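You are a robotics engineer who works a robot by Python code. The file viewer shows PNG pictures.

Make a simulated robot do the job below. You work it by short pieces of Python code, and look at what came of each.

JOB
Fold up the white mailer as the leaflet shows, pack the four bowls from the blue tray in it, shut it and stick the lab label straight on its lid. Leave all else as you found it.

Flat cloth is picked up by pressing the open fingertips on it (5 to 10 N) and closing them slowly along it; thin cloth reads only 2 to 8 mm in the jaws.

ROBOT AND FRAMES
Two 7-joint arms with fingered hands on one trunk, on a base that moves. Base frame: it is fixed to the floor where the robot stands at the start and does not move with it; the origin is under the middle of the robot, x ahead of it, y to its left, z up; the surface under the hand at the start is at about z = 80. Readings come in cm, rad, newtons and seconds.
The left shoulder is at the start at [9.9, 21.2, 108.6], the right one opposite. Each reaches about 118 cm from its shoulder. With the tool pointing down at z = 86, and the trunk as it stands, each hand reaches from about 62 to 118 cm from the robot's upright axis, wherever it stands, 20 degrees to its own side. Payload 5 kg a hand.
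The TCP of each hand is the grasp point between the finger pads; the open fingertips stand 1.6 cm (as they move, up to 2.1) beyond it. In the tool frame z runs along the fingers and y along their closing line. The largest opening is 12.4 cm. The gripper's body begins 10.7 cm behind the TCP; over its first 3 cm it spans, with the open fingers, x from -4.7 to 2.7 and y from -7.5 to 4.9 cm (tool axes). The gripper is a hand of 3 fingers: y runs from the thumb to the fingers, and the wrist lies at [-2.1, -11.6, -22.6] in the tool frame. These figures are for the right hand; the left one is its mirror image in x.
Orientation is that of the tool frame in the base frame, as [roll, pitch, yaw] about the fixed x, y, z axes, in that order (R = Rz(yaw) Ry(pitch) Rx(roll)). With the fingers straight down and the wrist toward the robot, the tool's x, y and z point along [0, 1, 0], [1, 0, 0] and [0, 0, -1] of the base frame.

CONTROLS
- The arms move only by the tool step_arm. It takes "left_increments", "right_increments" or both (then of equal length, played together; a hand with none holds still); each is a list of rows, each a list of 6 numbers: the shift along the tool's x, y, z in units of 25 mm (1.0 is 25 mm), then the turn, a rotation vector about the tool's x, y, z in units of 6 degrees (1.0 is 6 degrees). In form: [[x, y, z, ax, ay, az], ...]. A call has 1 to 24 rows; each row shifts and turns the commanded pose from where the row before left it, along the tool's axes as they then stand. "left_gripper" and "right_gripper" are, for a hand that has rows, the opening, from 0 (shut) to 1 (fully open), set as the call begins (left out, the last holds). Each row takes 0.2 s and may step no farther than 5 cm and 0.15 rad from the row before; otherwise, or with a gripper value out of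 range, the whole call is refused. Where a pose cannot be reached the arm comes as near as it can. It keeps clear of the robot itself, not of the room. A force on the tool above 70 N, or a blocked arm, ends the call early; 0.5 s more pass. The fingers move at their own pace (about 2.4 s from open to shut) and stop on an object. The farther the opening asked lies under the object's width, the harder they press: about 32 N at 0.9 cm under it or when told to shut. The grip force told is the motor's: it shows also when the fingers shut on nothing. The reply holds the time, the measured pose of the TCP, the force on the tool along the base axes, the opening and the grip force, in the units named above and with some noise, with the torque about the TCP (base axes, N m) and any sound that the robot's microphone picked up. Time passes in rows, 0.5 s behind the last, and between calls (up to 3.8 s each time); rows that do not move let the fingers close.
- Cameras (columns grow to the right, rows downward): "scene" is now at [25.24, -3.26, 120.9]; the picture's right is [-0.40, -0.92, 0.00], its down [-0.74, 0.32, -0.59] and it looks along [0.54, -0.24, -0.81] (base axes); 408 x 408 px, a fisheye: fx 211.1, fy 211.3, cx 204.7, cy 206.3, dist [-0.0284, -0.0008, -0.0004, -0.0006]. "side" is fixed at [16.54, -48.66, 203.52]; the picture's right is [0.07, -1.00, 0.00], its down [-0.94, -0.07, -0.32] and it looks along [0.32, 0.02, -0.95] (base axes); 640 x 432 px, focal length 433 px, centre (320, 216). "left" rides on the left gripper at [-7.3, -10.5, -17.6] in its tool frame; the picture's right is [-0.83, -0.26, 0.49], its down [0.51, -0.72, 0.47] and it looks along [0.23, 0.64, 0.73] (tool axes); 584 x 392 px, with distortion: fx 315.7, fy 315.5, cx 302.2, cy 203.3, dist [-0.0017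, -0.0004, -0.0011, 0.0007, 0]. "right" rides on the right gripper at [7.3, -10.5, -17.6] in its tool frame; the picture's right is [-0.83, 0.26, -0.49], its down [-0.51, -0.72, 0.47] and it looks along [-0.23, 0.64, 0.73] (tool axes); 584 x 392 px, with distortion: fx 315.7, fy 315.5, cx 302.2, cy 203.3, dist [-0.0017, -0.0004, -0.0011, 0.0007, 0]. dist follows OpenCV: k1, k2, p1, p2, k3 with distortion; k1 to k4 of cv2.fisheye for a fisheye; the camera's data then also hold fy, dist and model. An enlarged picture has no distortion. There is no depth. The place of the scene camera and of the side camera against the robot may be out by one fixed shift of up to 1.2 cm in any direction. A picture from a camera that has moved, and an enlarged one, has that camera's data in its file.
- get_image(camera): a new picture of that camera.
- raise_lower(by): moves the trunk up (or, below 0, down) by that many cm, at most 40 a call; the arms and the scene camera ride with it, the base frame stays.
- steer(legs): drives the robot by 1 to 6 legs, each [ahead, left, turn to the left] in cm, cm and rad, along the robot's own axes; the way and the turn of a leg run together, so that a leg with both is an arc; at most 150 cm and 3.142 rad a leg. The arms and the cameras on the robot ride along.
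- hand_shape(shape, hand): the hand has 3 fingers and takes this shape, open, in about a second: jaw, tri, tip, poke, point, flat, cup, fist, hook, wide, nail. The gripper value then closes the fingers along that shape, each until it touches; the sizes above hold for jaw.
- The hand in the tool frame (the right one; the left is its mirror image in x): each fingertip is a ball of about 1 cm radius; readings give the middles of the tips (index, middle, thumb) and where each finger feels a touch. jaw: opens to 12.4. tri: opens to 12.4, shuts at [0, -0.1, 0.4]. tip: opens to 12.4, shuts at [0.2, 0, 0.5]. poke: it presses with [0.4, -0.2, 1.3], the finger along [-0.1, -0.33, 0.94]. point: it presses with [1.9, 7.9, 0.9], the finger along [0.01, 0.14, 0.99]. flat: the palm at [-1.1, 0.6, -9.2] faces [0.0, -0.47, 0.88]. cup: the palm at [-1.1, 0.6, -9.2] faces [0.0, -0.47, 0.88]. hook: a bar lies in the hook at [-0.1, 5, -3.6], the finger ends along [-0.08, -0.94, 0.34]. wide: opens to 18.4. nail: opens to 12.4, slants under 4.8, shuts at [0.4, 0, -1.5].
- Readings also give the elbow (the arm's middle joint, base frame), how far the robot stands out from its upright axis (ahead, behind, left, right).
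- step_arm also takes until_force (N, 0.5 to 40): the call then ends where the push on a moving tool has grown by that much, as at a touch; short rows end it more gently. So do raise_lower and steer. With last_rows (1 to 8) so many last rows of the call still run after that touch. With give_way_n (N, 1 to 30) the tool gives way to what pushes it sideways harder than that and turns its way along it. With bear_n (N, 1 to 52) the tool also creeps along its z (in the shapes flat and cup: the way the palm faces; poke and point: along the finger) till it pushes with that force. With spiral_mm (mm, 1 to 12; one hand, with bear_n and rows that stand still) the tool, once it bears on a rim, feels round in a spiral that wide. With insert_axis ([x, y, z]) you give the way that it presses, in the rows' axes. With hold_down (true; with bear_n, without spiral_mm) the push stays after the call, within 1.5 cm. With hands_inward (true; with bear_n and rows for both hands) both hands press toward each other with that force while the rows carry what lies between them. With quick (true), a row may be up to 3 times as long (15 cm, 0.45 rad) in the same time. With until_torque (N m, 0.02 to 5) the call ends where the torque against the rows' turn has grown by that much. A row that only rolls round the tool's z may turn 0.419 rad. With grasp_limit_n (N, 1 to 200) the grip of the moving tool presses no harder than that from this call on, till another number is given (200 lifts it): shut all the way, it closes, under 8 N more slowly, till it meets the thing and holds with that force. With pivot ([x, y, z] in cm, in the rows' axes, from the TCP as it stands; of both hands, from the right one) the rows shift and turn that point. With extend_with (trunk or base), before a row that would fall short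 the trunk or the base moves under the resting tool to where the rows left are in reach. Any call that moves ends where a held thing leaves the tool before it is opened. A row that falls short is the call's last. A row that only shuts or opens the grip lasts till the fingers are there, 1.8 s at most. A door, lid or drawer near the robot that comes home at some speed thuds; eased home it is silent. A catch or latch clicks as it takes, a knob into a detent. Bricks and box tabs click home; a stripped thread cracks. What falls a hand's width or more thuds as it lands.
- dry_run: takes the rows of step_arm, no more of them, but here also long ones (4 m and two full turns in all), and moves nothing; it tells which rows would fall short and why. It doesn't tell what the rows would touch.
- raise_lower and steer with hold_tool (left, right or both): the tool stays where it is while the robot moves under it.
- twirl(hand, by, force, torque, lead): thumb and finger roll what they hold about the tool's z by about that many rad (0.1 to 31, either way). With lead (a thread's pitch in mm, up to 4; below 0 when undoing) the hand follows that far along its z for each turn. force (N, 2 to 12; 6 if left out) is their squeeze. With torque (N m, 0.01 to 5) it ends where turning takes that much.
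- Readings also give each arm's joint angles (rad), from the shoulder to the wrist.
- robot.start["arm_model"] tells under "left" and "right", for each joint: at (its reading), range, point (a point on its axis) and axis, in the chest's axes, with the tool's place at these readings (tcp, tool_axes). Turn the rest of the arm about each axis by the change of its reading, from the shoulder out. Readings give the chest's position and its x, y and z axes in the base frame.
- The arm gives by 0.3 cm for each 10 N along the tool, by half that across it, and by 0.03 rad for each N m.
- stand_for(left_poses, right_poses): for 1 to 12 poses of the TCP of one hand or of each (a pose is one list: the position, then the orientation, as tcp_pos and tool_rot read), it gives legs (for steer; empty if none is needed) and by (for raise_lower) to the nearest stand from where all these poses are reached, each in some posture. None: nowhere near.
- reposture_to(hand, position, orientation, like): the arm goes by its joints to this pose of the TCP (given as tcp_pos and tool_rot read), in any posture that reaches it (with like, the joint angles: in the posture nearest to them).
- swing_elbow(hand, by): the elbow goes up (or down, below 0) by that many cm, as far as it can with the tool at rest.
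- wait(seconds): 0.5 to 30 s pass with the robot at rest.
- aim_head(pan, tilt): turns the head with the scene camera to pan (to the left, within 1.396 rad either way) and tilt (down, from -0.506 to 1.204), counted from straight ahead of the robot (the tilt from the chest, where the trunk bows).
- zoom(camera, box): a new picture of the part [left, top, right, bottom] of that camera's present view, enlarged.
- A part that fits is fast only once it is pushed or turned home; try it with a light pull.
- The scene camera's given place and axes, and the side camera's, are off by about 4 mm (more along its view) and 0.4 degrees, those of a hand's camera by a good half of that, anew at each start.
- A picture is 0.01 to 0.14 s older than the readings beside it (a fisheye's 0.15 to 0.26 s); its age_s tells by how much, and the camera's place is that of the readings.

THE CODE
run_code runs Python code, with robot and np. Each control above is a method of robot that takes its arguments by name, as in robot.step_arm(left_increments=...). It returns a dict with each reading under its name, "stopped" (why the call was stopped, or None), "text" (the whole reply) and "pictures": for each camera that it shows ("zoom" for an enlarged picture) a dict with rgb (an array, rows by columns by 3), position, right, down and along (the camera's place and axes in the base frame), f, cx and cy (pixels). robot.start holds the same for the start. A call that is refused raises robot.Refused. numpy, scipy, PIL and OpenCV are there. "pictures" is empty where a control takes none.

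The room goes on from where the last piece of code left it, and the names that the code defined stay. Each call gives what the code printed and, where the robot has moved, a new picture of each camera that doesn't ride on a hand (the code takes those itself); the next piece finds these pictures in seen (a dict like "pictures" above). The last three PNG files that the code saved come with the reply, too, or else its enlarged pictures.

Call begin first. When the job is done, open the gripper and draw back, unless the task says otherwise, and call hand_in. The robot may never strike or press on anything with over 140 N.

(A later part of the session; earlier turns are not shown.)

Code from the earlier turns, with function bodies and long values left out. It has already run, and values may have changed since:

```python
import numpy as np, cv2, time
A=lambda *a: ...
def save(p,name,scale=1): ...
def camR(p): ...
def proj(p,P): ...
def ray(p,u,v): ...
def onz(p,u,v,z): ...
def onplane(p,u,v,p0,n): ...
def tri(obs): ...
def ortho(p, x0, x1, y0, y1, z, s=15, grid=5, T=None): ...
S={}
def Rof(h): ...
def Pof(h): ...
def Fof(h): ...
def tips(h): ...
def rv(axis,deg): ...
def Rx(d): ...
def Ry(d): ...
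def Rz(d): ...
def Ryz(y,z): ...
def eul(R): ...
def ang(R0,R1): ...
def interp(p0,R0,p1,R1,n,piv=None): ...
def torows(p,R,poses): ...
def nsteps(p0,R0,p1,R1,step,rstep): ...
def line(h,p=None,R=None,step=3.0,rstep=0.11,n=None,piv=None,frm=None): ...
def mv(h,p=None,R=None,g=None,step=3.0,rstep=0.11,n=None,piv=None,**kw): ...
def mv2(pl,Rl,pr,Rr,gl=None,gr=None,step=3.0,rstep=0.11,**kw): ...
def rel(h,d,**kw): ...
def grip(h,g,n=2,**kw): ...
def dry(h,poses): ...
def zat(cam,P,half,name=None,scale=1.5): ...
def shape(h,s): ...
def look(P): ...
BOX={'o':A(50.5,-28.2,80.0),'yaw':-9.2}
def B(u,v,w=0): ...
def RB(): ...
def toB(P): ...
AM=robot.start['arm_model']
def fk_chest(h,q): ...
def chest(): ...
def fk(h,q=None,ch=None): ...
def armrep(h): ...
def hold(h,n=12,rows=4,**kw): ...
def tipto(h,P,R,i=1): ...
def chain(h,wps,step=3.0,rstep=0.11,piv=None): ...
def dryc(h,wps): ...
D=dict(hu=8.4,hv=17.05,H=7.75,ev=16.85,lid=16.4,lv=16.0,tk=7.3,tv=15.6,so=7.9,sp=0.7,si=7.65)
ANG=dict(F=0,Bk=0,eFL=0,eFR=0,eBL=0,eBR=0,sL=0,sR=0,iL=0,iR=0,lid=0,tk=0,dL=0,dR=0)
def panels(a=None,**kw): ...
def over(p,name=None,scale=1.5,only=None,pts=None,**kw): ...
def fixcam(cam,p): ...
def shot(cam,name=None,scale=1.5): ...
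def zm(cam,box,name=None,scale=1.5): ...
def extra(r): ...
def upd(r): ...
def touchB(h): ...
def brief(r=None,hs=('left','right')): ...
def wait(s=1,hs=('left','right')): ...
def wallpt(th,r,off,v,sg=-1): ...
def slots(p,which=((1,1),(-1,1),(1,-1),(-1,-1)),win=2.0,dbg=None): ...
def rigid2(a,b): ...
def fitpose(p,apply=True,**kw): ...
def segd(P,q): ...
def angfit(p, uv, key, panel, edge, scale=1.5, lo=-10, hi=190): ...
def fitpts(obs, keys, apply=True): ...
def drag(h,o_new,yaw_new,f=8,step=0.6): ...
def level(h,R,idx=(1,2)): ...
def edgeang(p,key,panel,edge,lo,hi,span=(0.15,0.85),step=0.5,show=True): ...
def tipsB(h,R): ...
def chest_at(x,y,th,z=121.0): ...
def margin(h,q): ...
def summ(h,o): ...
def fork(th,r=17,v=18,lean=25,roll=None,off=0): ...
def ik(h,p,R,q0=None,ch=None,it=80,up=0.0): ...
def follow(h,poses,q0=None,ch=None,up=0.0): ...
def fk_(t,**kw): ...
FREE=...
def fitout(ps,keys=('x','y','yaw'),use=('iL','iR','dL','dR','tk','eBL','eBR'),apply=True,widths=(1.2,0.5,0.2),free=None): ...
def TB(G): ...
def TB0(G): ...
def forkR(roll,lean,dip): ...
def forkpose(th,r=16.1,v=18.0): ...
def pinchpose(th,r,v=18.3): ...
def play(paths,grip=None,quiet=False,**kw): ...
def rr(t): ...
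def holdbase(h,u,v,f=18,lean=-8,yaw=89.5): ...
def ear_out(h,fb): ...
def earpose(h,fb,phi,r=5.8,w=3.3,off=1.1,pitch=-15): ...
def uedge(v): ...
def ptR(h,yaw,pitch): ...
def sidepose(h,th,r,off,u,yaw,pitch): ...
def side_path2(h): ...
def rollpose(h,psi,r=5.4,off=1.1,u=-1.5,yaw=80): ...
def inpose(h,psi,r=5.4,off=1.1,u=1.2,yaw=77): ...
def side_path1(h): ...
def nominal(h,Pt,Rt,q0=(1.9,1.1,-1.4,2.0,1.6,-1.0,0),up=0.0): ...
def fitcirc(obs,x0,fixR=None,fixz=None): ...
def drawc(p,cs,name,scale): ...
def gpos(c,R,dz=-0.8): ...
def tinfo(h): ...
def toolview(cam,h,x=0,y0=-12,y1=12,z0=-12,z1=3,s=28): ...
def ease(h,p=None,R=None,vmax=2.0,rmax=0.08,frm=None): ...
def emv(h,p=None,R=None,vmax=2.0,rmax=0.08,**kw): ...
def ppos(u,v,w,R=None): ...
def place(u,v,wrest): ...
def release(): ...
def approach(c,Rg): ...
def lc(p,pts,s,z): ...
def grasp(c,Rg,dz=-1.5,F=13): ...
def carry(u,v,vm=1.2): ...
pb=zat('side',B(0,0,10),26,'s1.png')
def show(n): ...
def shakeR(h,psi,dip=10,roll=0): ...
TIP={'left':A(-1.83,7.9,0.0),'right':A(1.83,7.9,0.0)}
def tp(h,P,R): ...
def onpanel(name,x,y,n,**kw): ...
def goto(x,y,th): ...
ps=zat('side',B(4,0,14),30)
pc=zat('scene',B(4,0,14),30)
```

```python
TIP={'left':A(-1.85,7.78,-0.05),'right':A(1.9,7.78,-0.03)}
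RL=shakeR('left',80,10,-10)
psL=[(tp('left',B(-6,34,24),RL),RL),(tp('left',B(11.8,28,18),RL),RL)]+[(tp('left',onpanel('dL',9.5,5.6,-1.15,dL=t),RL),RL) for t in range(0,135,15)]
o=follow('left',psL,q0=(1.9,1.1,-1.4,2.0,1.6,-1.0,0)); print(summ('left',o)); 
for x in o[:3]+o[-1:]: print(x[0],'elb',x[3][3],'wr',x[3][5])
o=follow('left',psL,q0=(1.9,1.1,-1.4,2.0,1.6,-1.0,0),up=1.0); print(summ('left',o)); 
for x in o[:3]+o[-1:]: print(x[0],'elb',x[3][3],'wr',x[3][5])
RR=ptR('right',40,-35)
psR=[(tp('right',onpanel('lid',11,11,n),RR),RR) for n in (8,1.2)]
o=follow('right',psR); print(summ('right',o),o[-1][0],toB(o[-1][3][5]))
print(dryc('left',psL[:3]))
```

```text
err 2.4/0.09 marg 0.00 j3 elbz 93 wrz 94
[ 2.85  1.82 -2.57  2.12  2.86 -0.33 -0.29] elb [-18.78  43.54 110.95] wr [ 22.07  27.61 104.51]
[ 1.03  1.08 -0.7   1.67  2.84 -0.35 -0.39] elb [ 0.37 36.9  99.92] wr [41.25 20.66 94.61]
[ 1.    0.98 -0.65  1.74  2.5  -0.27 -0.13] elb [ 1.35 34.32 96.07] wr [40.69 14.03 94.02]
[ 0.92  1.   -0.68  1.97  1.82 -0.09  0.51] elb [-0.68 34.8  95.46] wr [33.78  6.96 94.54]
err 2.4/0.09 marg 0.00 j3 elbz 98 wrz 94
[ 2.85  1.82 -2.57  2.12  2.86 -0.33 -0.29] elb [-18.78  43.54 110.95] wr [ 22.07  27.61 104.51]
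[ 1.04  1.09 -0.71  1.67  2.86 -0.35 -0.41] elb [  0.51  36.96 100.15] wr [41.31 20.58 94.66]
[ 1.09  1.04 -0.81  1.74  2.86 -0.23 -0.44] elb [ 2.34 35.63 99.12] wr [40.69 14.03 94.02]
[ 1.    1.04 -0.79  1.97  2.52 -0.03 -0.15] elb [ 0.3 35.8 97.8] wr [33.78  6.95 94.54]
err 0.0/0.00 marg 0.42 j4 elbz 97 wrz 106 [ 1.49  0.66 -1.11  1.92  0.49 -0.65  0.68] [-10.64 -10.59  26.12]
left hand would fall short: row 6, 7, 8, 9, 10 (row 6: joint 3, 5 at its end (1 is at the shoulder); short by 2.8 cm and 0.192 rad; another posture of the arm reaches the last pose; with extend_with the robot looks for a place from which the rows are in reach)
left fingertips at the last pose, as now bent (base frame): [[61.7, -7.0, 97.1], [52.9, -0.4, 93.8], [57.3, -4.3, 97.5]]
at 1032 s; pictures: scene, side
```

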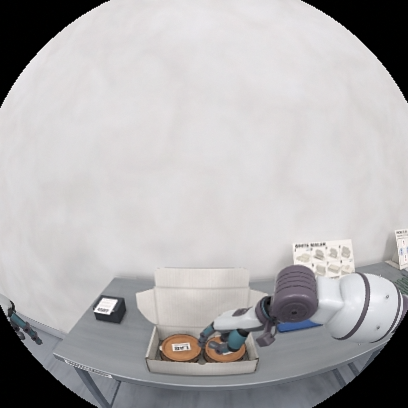

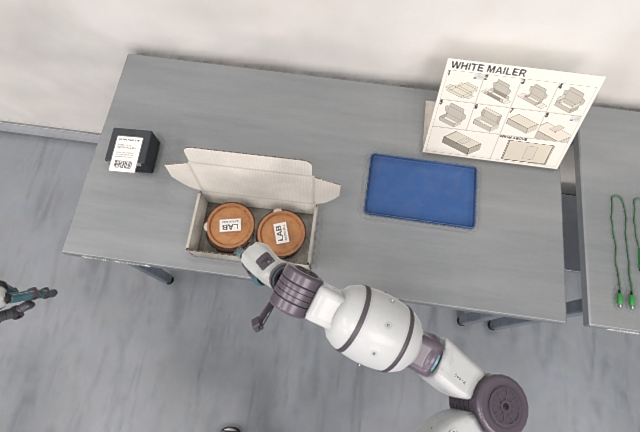

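```python
Q0=(1.9,1.1,-1.4,2.0,1.6,-1.0,0)
for nm,RL in (('pt80-30',ptR('left',80,-30)),('pt80-15',ptR('left',80,-15)),('pt65-20',ptR('left',65,-20)),('sh80 40 -30',shakeR('left',80,40,-30)),('sh80 45 -50',shakeR('left',80,45,-50)),('sh80 30 0',shakeR('left',80,30,0)),('sh85 50 -45',shakeR('left',85,50,-45))):
    psL=[(tp('left',B(-6,30,26),RL),RL),(tp('left',B(11.8,28,20),RL),RL)]+[(tp('left',onpanel('dL',9.5,5.6,-1.15,dL=t),RL),RL) for t in range(0,135,15)]
    o=follow('left',psL,q0=Q0); print(nm,summ('left',o),'z',RB().T@RL[:,2],'thumb',RB().T@RL@(A(-2.22,3.73,-3.35)-TIP['left']))
    for x in (o[0],o[2],o[-1]): print('   ',x[0],'elb',x[3][3],'wr',x[3][5])
```

```text
pt80-30 err 0.0/0.00 marg 0.43 j5 elbz 97 wrz 107 z [ 0.09 -0.49 -0.87] thumb [-1.26  5.01  0.83]
    [ 1.42  1.21 -0.77  1.56  2.43 -1.26 -1.26] elb [  2.7   39.59 110.13] wr [ 45.69  30.61 116.  ]
    [ 1.55  0.75 -0.77  1.06  2.15 -1.36 -1.33] elb [ 18.35  25.47 103.12] wr [ 62.29  21.39 107.09]
    [ 1.34  0.75 -0.56  1.42  1.98 -1.27 -1.1 ] elb [14.   26.24 97.19] wr [ 55.39  14.31 107.61]
pt80-15 err 0.0/0.00 marg 0.56 j6 elbz 106 wrz 114 z [ 0.04 -0.25 -0.97] thumb [-1.19  4.63  2.14]
    [ 1.73  1.24 -1.04  1.6   2.25 -1.31 -1.1 ] elb [  4.36  39.68 115.06] wr [ 46.13  27.15 122.92]
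    [ 1.75  0.8  -1.04  1.12  2.07 -1.34 -1.21] elb [ 19.59  26.97 109.51] wr [ 62.73  17.93 114.01]
    [ 1.6   0.85 -0.91  1.46  1.95 -1.25 -0.98] elb [ 16.35  29.07 105.95] wr [ 55.83  10.85 114.53]
pt65-20 err 0.0/0.00 marg 0.57 j5 elbz 106 wrz 112 z [ 0.14 -0.31 -0.94] thumb [-2.42  4.32  1.72]
    [ 1.68  1.4  -1.08  1.79  2.29 -0.98 -0.97] elb [ -2.49  42.45 116.93] wr [ 39.16  27.79 120.71]
    [ 1.66  0.96 -1.06  1.38  2.08 -1.   -0.99] elb [ 13.78  32.45 108.83] wr [ 55.76  18.57 111.81]
    [ 1.52  0.99 -0.93  1.68  1.89 -0.92 -0.74] elb [ 11.    33.69 106.16] wr [ 48.85  11.5  112.33]
sh80 40 -30 err 0.0/0.00 marg 0.11 j5 elbz 108 wrz 102 z [ 0.13 -0.75 -0.64] thumb [-4.27  2.93  0.82]
    [ 1.84  1.61 -1.53  2.07  2.75 -0.35 -0.6 ] elb [-11.91  44.31 119.71] wr [ 27.37  25.94 110.6 ]
    [ 1.55  1.16 -1.26  1.71  2.44 -0.31 -0.4 ] elb [  5.83  37.91 109.41] wr [ 43.98  16.72 101.69]
    [ 1.53  1.19 -1.28  1.96  1.7  -0.16  0.34] elb [  4.41  38.67 109.57] wr [ 37.07   9.64 102.21]
sh80 45 -50 err 0.0/0.00 marg 0.04 j5 elbz 94 wrz 101 z [ 0.12 -0.7  -0.71] thumb [-3.6   3.79  0.31]
    [ 0.96  1.51 -0.61  1.91  2.82 -0.61 -1.  ] elb [ -8.82  43.84 116.76] wr [ 32.39  29.12 109.8 ]
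    [ 1.19  0.94 -0.64  1.52  2.18 -0.74 -0.66] elb [ 6.69 32.84 98.36] wr [ 49.   19.9 100.9]
    [ 1.    0.9  -0.47  1.79  1.87 -0.68 -0.37] elb [ 2.9  32.12 93.96] wr [ 42.09  12.83 101.42]
sh80 30 0 err 0.0/0.00 marg 0.28 j4 elbz 108 wrz 105 z [ 0.15 -0.85 -0.5 ] thumb [-4.45  1.93  1.97]
    [ 1.67  1.66 -1.32  2.24  1.8  -0.27  0.91] elb [-13.72  44.42 121.08] wr [ 23.35  21.2  114.  ]
    [ 1.66  1.2  -1.37  1.89  1.33 -0.27  1.27] elb [  5.33  38.75 111.99] wr [ 39.95  11.97 105.1 ]
    [ 1.44  1.17 -1.14  2.11  0.8  -0.43  1.75] elb [  4.15  38.4  108.08] wr [ 33.05   4.9  105.61]
sh85 50 -45 err 0.0/0.00 marg 0.21 j5 elbz 101 wrz 104 z [ 0.06 -0.64 -0.77] thumb [-3.47  3.83  0.86]
    [ 1.48  1.52 -1.09  1.9   2.65 -0.66 -0.8 ] elb [ -8.08  43.8  118.18] wr [ 33.34  28.99 112.82]
    [ 1.43  1.04 -0.96  1.52  2.28 -0.71 -0.64] elb [  8.39  35.09 105.16] wr [ 49.95  19.77 103.91]
    [ 1.21  1.03 -0.74  1.79  1.94 -0.64 -0.32] elb [  5.05  35.24 101.03] wr [ 43.04  12.69 104.43]
at 1032 s; pictures: none, as the robot has not moved
```

```python
RL=ptR('left',80,-30); RR=ptR('right',40,-35)
pl=tp('left',B(-6,30,26),RL)
print(dryc('left',[(pl,RL)]))
r=play({'left':chain('left',[(pl,RL)]),'right':chain('right',[(tp('right',onpanel('lid',6,13,9),RR),RR)])},quiet=True); armrep('left'); armrep('right')
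r=play({'left':chain('left',[(tp('left',B(12.5,29,22),RL),RL),(tp('left',onpanel('dL',9.5,9,-2.2),RL),RL),(tp('left',onpanel('dL',9.5,5.6,-2.2),RL),RL)]),'right':chain('right',[(tp('right',onpanel('lid',10.5,11,2.2),RR),RR)])},until_force=3); armrep('left'); armrep('right')
ps=zat('side',B(6,12,16),22,'s0.png'); pc=zat('scene',B(6,12,16),22,'c0.png')
```

```text
every row is in reach
left fingertips at the last pose, as now bent (base frame): [[45.2, 2.3, 106.1], [47.1, 13.5, 107.7], [44.1, 7.3, 106.9]]
left q [ 1.83  1.28 -1.32  1.55  2.63 -1.17 -1.4 ] elbow [  2.56  40.43 116.53] wrist [ 45.68  30.28 115.9 ] fk err [-0.08 -0.07 -0.07]
right q [ 1.41  0.81 -1.03  2.15  0.5  -0.72  0.72] elbow [  8.35 -79.88  99.23] wrist [ 30.57 -42.75 108.71] fk err [-0.2  0.  -0.1]
  L pB [12.5  28.7  12.88] FB [-0.21  0.29  0.1 ] op 0.0 g 0.1 point  
  R pB [ 4.19  4.97 14.42] FB [-0.2   0.09 -0.8 ] op 11.92 g 0.1 point  
left q [ 1.74  0.81 -1.18  1.    2.45 -1.26 -1.45] elbow [ 19.29  27.02 108.67] wrist [ 63.21  21.45 106.83] fk err [-0.03 -0.06  0.01]
right q [ 1.47  0.67 -1.08  1.94  0.5  -0.67  0.66] elbow [ 13.32 -74.52  97.86] wrist [ 37.59 -38.45 106.37] fk err [-0.06  0.05 -0.03]
at 1047 s; pictures: scene, side, s0.png, c0.png
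```

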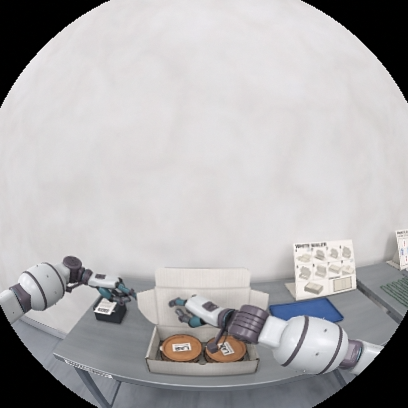

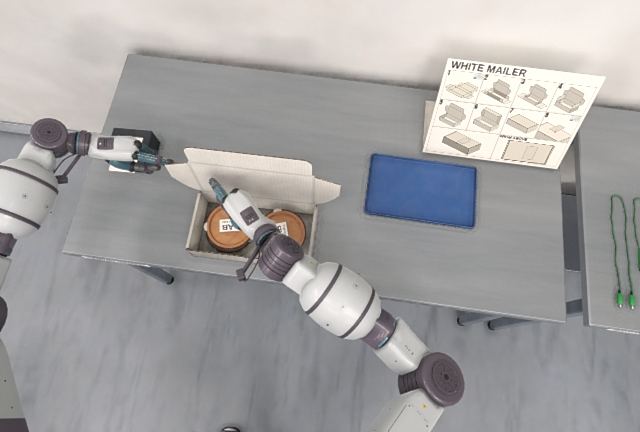

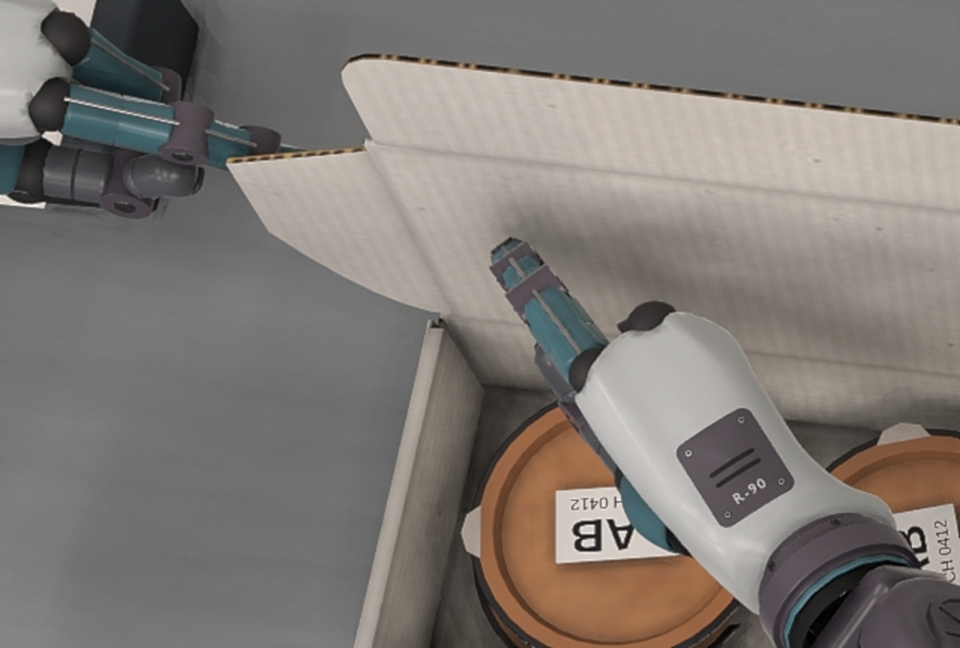

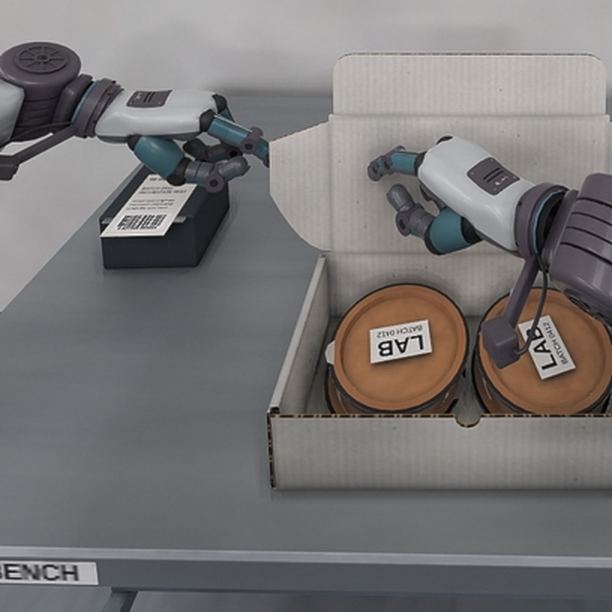

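```python
r=mv('right',tp('right',onpanel('lid',10.5,11,1.15),RR),RR,step=0.3,until_force=2,quiet=True); wait(0.5,('right',))
def sweep(h,R,name,x,y,angs,off=-1.1,**kw):
    return play({h:[(tp(h,onpanel(name,x,y,off,**{name:t}),R),R) for t in angs]},quiet=True,**kw)
for a in ([-5,0,5,10,15,20],range(25,50,5),range(50,95,5)):
    r=sweep('left',RL,'dL',9.5,5.6,a,until_force=8); wait(0.5)
    if r['stopped']: break
ps=zat('side',B(6,12,16),22); over(ps,'s0.png',dL=90); pc=zat('scene',B(6,12,16),22,'c0.png')
```

```text
R pB [ 5.22  4.96 14.39] FBm [-0.04 -0.    0.22] op 0.0 g 0.0 point  
  L pB [ 9.91 28.6  13.4 ] FBm [ 2.05 -0.14 -0.15] op 11.91 g 0.2 point  [ 8.02 22.62 18.95] - -
  R pB [ 5.05  5.02 14.37] FBm [-2.56  0.18  0.5 ] op 11.91 g 0.1 point  [ 9.87 10.96 18.63] - -
  L pB [ 7.36 27.72 13.64] FBm [2.73 0.92 0.06] op 11.89 g 0.0 point  [ 6.23 19.75 17.1 ] - -
  R pB [ 5.05  5.03 14.35] FBm [-2.7   0.42 -0.13] op 11.91 g 0.0 point  [ 9.8  10.92 18.7 ] - -
  L pB [ 4.85 24.05 13.65] FBm [ 0.05  1.2  -0.24] op 0.01 g 0.1 point  [ 3.6  15.96 17.24] - -
  R pB [ 5.1   5.01 14.37] FBm [-0.62 -0.34 -0.11] op 0.0 g 0.0 point
at 1056 s; pictures: scene, side, s0.png, c0.png
```

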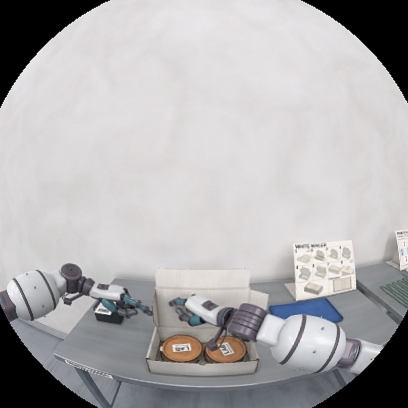

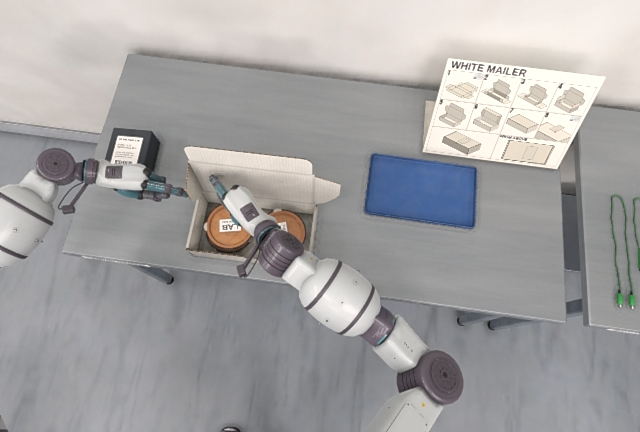

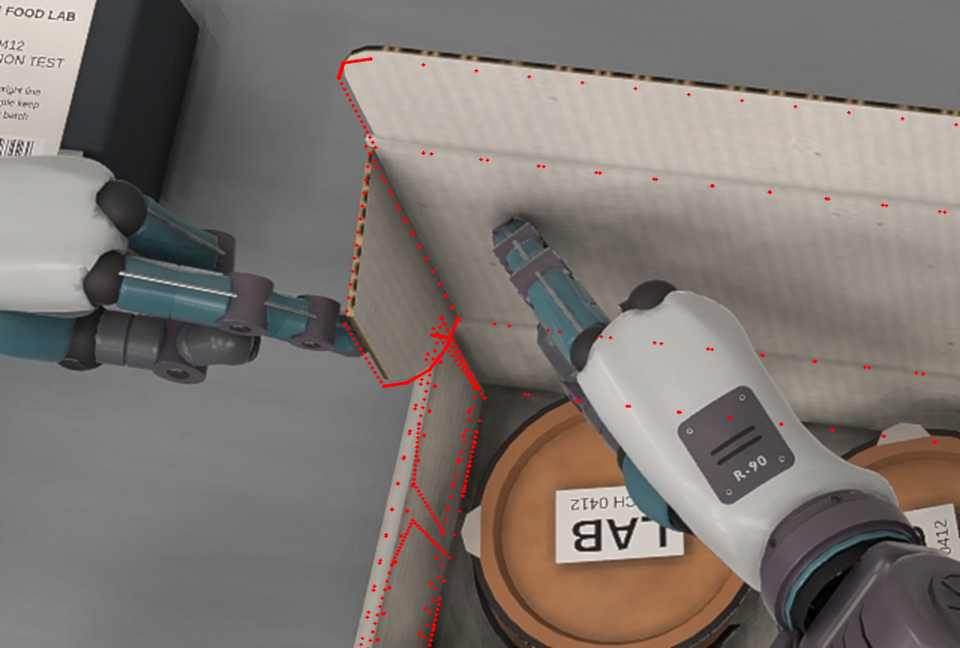

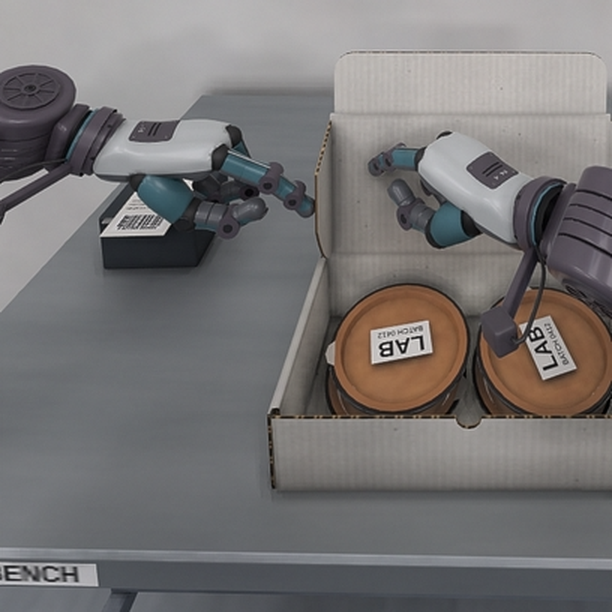

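```python
r=sweep('left',RL,'dL',9.5,5.1,[92,96,100,105,110,115,119,122,124],until_force=8); wait(0.5)
ps1=zat('side',B(6,12,16),16); fitout([ps1],keys=('dL',),use=('dL',),apply=False) if False else None
over(ps1,'s1.png',dL=124,only=('dL','lid'))
r=sweep('left',RL,'dL',9.5,5.3,[118,110,102,95,88,80,70]); 
ps=zat('side',B(6,12,16),16); over(ps,'s0.png',dL=90,only=('dL','lid')); pc=zat('scene',B(6,12,16),16); _=over(pc,'c0.png',dL=90,only=('dL','lid'))
```

```text
L pB [ 5.65 21.04 13.6 ] FBm [-0.76  1.91 -0.39] op 0.01 g 0.2 point  [ 5.64 12.91 17.39] - -
  R pB [ 5.13  5.03 14.3 ] FBm [-0.19 -0.12 -0.16] op 0.0 g 0.1 point
at 1060 s; pictures: scene, side, s1.png, s0.png, c0.png
```

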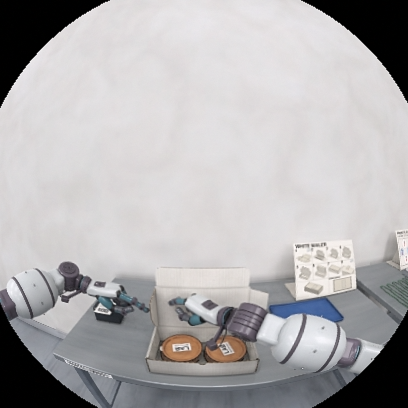

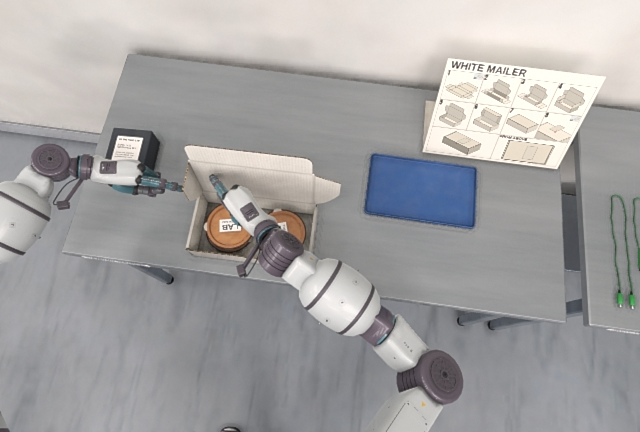

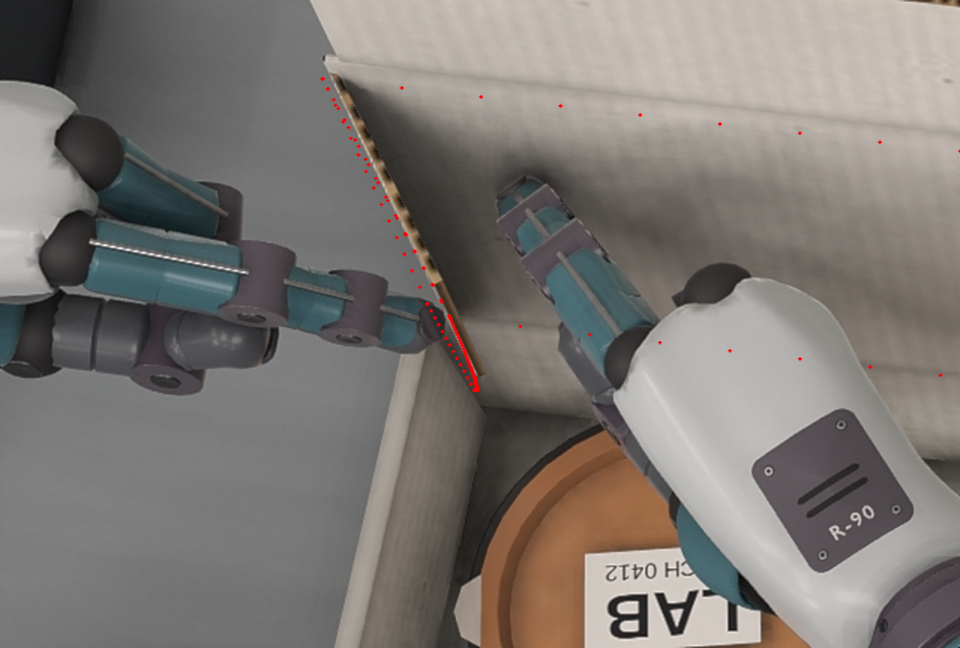

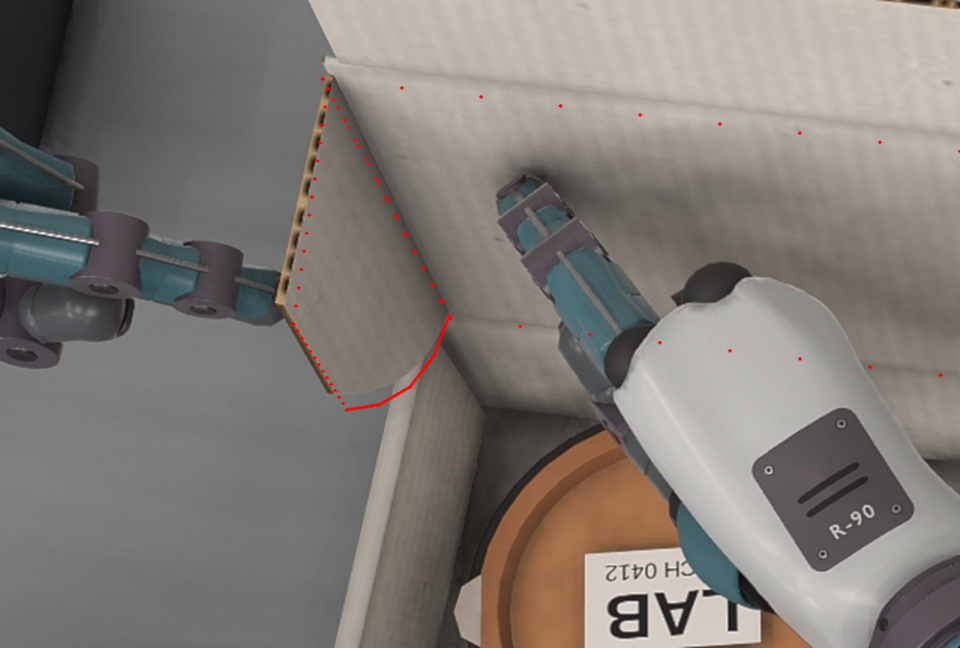

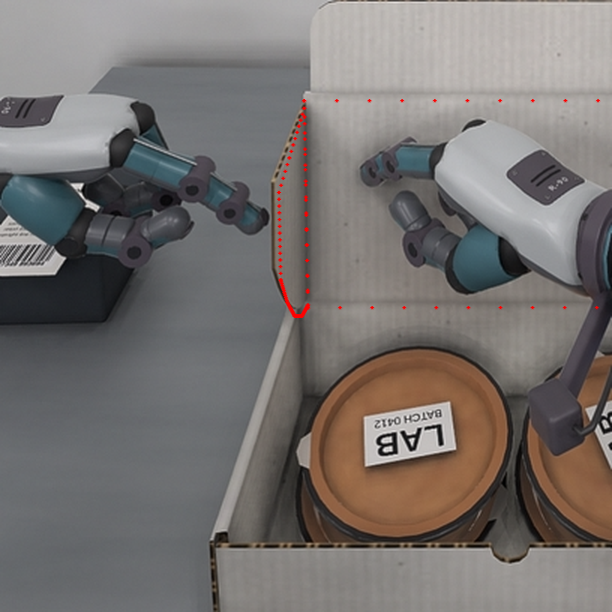

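```python
fitpts([(ps,1.5,'dL',6,330,77),(ps,1.5,'dL',5,281,301),(ps,1.5,'dL',4,331,393)],('lid','dL','y'),apply=False)
ANG['lid']=-1
r=sweep('left',RL,'dL',9.5,5.2,[80,90,100,108,115,121,126,129,131,132],until_force=8); wait(0.5)
r=sweep('left',RL,'dL',9.5,5.3,[126,118,110,102,95,88,80,70]); 
ps=zat('side',B(6,12,16),16); over(ps,'s0.png',dL=92,only=('dL','lid')); pc=zat('scene',B(6,12,16),16); _=over(pc,'c0.png',dL=92,only=('dL','lid'))
```

```text
res [ 0.03 -0.16 -0.06  0.07  0.03  0.11]
{'o': array([ 49.77, -27.91,  80.2 ]), 'yaw': np.float64(-2.8004748824235737), 'tilt': 0, 'ue': -3.3} {'lid': -1.1, 'dL': 86.3}
  L pB [ 6.36 20.29 13.68] FBm [-1.01  1.82  0.61] op 11.9 g 0.0 point  [ 6.38 12.25 17.5 ] - -
  R pB [ 5.05  5.09 14.29] FBm [-0.25  0.06 -0.01] op 0.0 g 0.2 point
at 1066 s; pictures: scene, side, s0.png, c0.png
```

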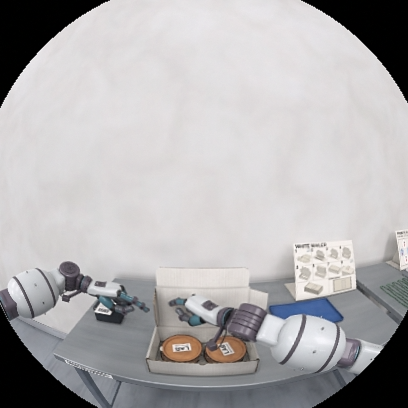

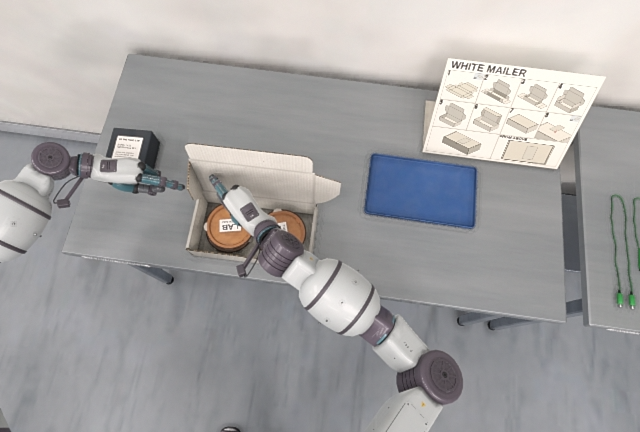

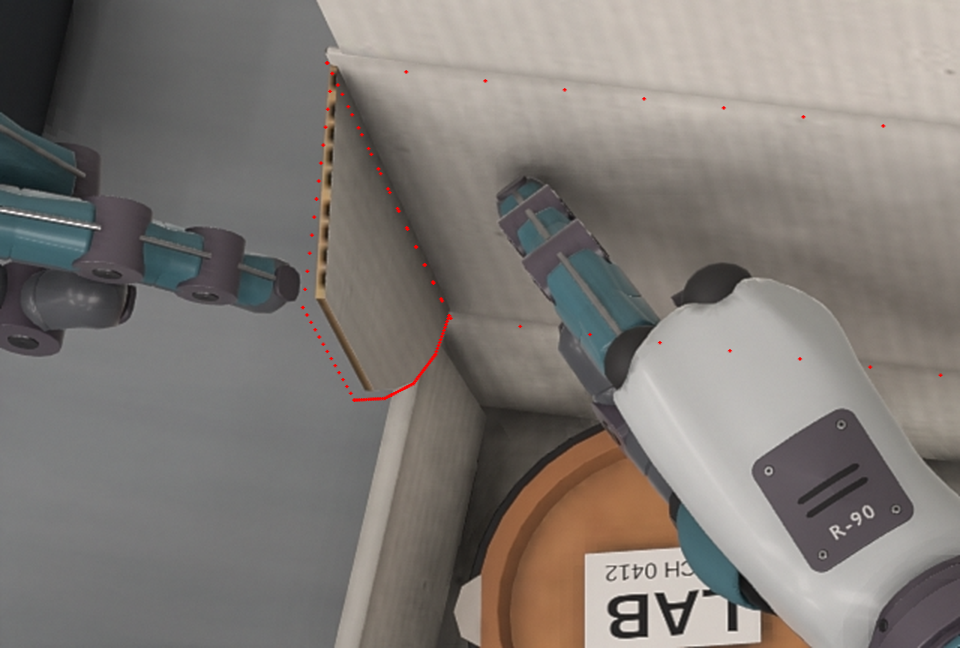

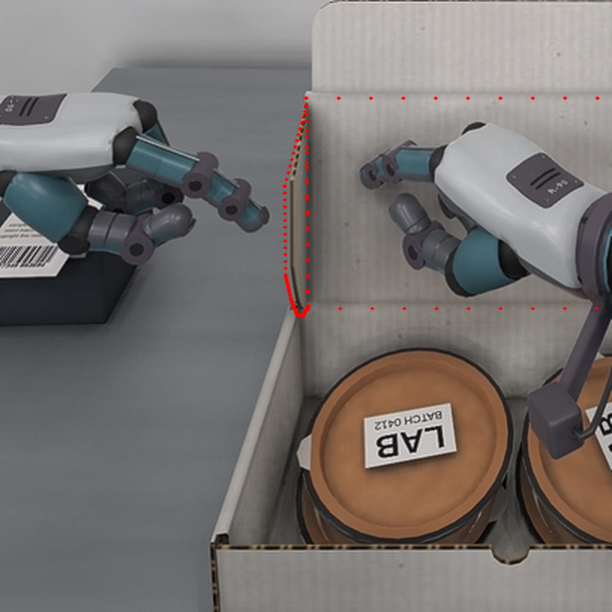

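```python
fitpts([(ps,1.5,'dL',6,334,68),(ps,1.5,'dL',5,321,298),(ps,1.5,'dL',4,369,390)],('lid','dL'))
RL2=ptR('left',40,-35); RR2=ptR('right',80,-30)
r=play({'right':chain('right',[(tp('right',B(0,5,22),RR),RR),(tp('right',B(-5,-15,25),ptR('right',60,-32)),ptR('right',60,-32)),(tp('right',B(-3,-30,26),RR2),RR2)]),
        'left':chain('left',[(tp('left',B(-3,22,24),RL),RL)])},quiet=True); armrep('right')
r=play({'left':chain('left',[(tp('left',B(-4,10,25),RL2),RL2),(tp('left',B(-1,-7,22),RL2),RL2),(tp('left',onpanel('lid',-10.5,11,2.2),RL2),RL2)]),
        'right':chain('right',[(tp('right',B(13,-29,22),RR2),RR2),(tp('right',onpanel('dR',9.5,9,-2.2),RR2),RR2),(tp('right',onpanel('dR',9.5,5.6,-2.2),RR2),RR2)])},until_force=3); armrep('left'); armrep('right')
ps=zat('side',B(6,-12,16),22); over(ps,'s0.png',only=('dR','lid','tk')); pc=zat('scene',B(6,-12,16),22,'c0.png')
```

```text
res [ 0.01 -0.11 -0.03  0.    0.03  0.15]
{'o': array([ 49.77, -27.94,  80.2 ]), 'yaw': np.float64(-2.8004748824235737), 'tilt': 0, 'ue': -3.3} {'lid': -2.1, 'dL': 96.2}
right q [ 1.6   1.17 -0.98  1.45  2.49 -1.27 -1.31] elbow [ -0.65 -89.68 111.63] wrist [ 43.32 -86.24 115.75] fk err [ 0.12 -0.09 -0.2 ]
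  L pB [ 4.95 -5.08 14.74] FB [-0.26 -0.91 -0.6 ] op 11.9 g 0.1 point  
  R pB [ 13.32 -28.97  12.57] FB [ 0.01 -0.3   0.3 ] op 0.0 g 0.2 point  
left q [ 1.62  0.71 -1.27  1.93  0.41 -0.61  0.86] elbow [ 19.98  23.22 103.25] wrist [ 39.24 -16.54 106.64] fk err [-0.09 -0.04 -0.01]
right q [ 1.69  0.75 -1.04  0.95  2.33 -1.32 -1.43] elbow [ 14.84 -78.15 106.95] wrist [ 59.13 -78.78 106.58] fk err [ 0.03 -0.08 -0.06]
at 1089 s; pictures: scene, side, s0.png, c0.png
```

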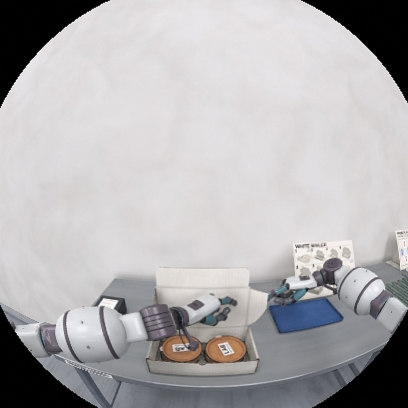

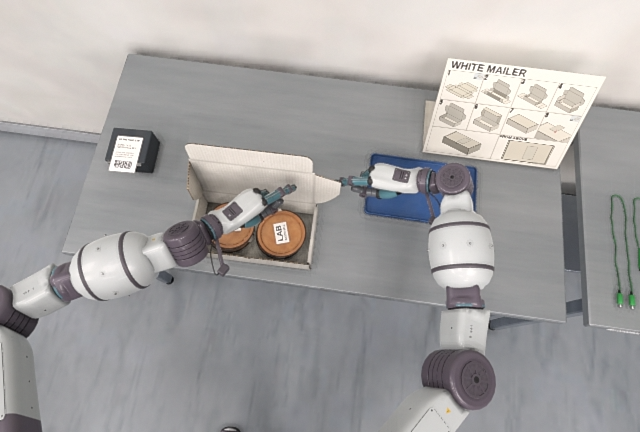

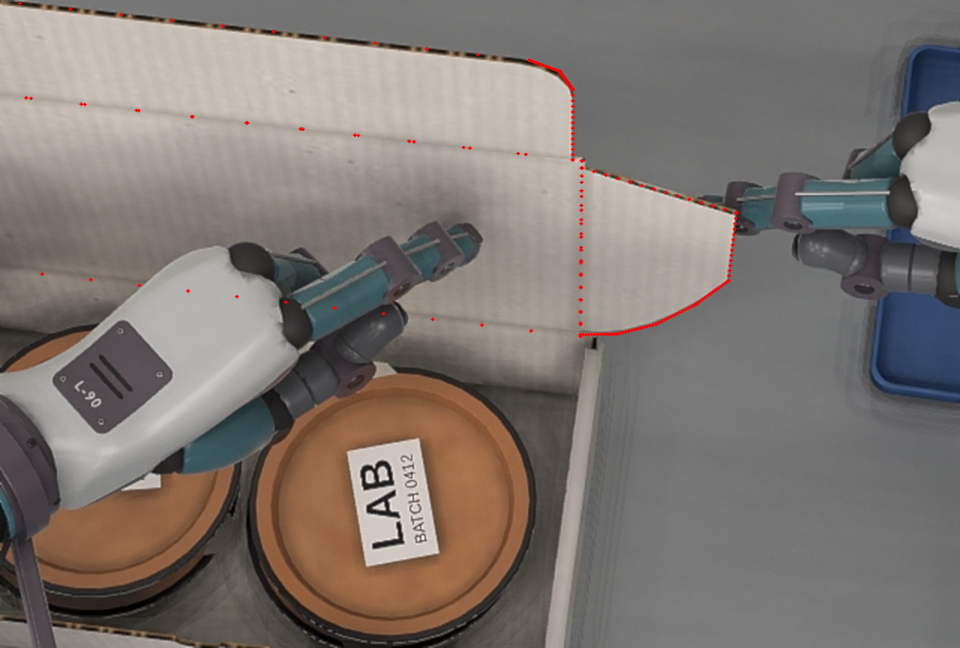

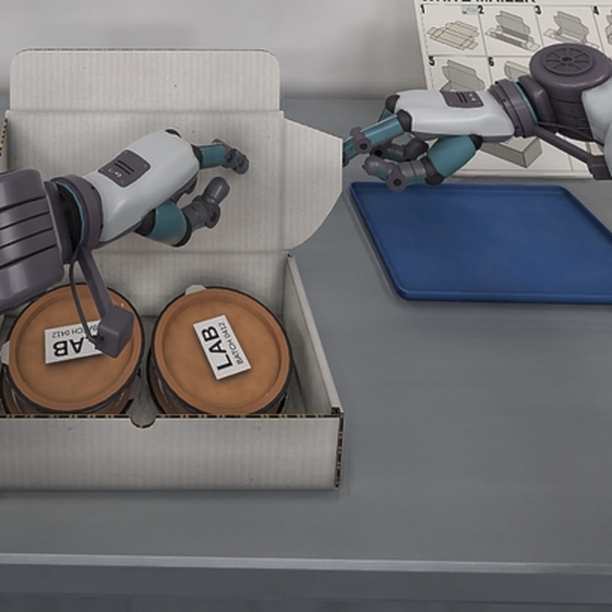

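```python
r=mv('left',tp('left',onpanel('lid',-10.5,11,1.2),RL2),RL2,step=0.3,until_force=2,quiet=True); wait(0.5,('left',))
for y,a in ((5.5,range(-5,50,5)),(5.3,range(50,95,5)),(5.2,[95,100,105,110,115,119,122,124,126])):
    r=sweep('right',RR2,'dR',9.5,y,a,until_force=8); wait(0.5)
    if r['stopped']: break
r=sweep('right',RR2,'dR',9.5,5.3,[118,110,102,95,88,80,70]); 
ps=zat('side',B(6,-12,16),16); over(ps,'s0.png',dR=92,only=('dR','lid')); pc=zat('scene',B(6,-12,16),16); _=over(pc,'c0.png',dR=92,only=('dR','lid'))
```

```text
L pB [ 5.58 -5.07 14.35] FBm [-0.42  0.15  0.4 ] op 11.9 g 0.0 point  
  L pB [ 5.47 -5.14 14.37] FBm [-2.8   1.01 -0.92] op 11.9 g 0.1 point  [ 10.13 -10.99  18.75] - -
  R pB [  7.99 -27.34  13.67] FBm [ 2.51 -1.22  0.2 ] op 0.0 g 0.0 point  [  6.85 -19.27  17.15] - -
  L pB [ 5.63 -4.99 14.35] FBm [-0.18 -0.37  0.3 ] op 0.0 g 0.0 point  [ 10.38 -10.93  18.65] - -
  R pB [  5.86 -24.13  14.01] FBm [ 0.15 -1.74  0.42] op 0.0 g 0.0 point  [  4.6  -16.08  17.7 ] - -
  L pB [ 5.63 -5.01 14.35] FBm [-0.1   0.08  0.27] op 0.0 g 0.1 point  
  R pB [  6.32 -20.74  13.86] FBm [-0.96 -2.37 -0.12] op 11.92 g 0.0 point  [  6.18 -12.76  17.5 ] - -
at 1102 s; pictures: scene, side, s0.png, c0.png
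```

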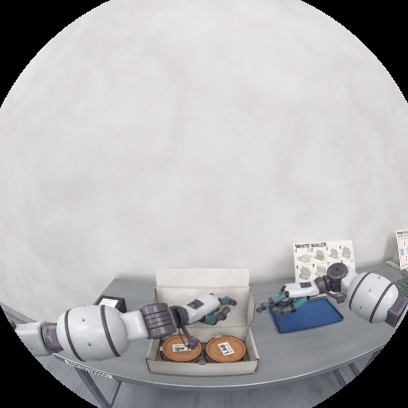

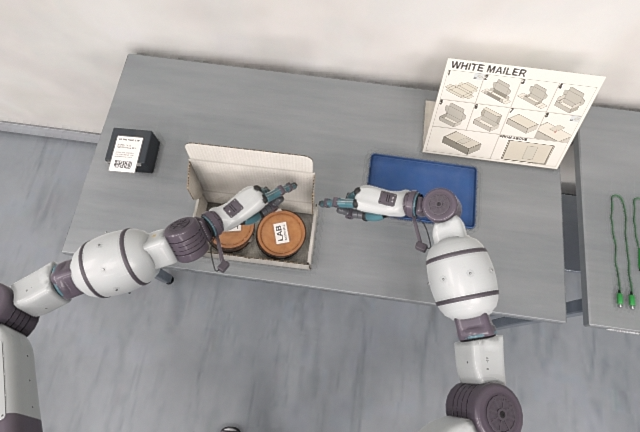

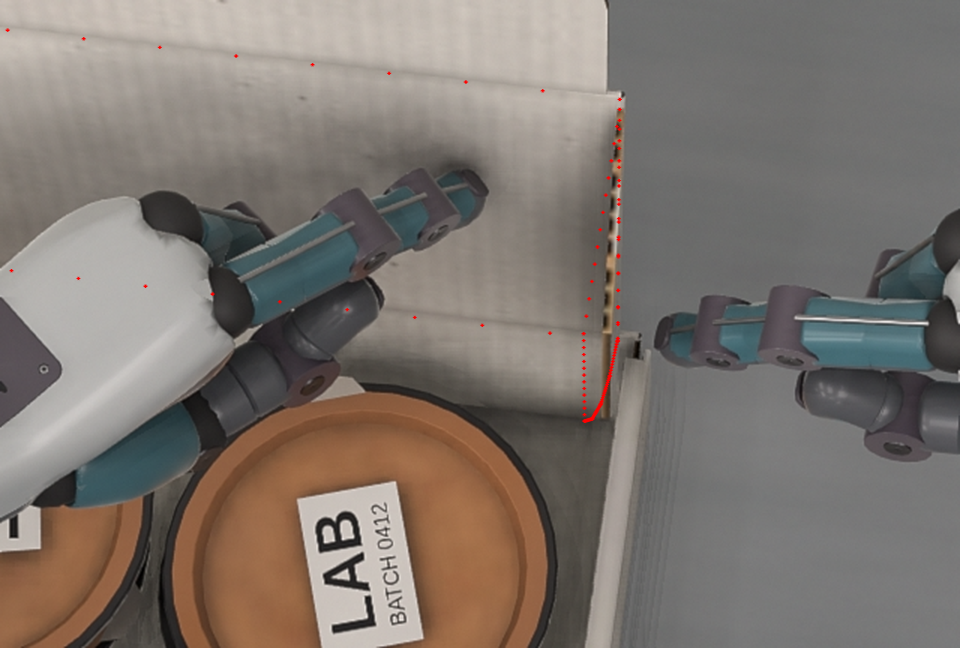

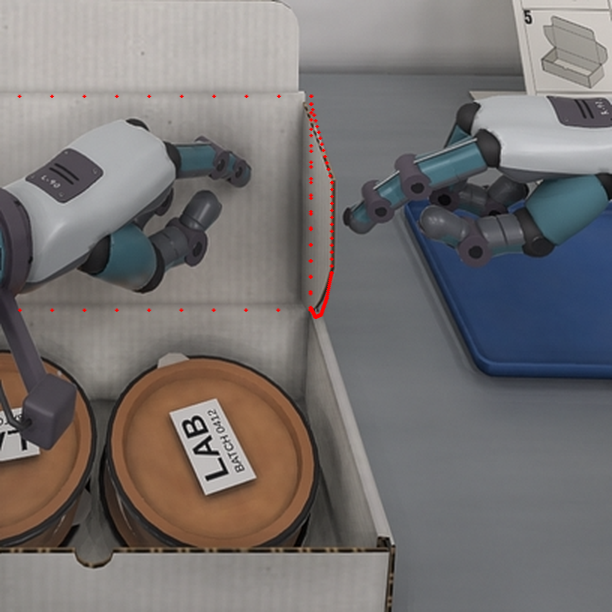

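```python
fitpts([(ps,1.5,'dR',6,619,108),(ps,1.5,'dR',5,607,331),(ps,1.5,'dR',4,607,418)],('lid','dR'),apply=False)
r=sweep('right',RR2,'dR',9.5,5.2,[80,90,100,108,115,121,126,129,130.5,131.5],until_force=8); wait(0.5)
r=sweep('right',RR2,'dR',9.5,5.3,[126,118,110,102,95,88,80,70]); 
ps=zat('side',B(6,-12,16),16); over(ps,'s0.png',dR=92,only=('dR','lid')); pc=zat('scene',B(6,-12,16),16); _=over(pc,'c0.png',dR=92,only=('dR','lid'))
```

```text
res [ 0.02 -0.08  0.    0.02 -0.01  0.08]
{'o': array([ 49.77, -27.94,  80.2 ]), 'yaw': np.float64(-2.8004748824235737), 'tilt': 0, 'ue': -3.3} {'lid': -2.6, 'dR': 85.8}
  L pB [ 5.63 -5.   14.35] FBm [-0.68 -0.32  0.72] op 0.0 g 0.0 point  
  R pB [  6.43 -20.39  13.78] FBm [-1.14 -2.2  -0.2 ] op 11.88 g 0.0 point  [  6.38 -12.39  17.6 ] - -
at 1108 s; pictures: scene, side, s0.png, c0.png
```

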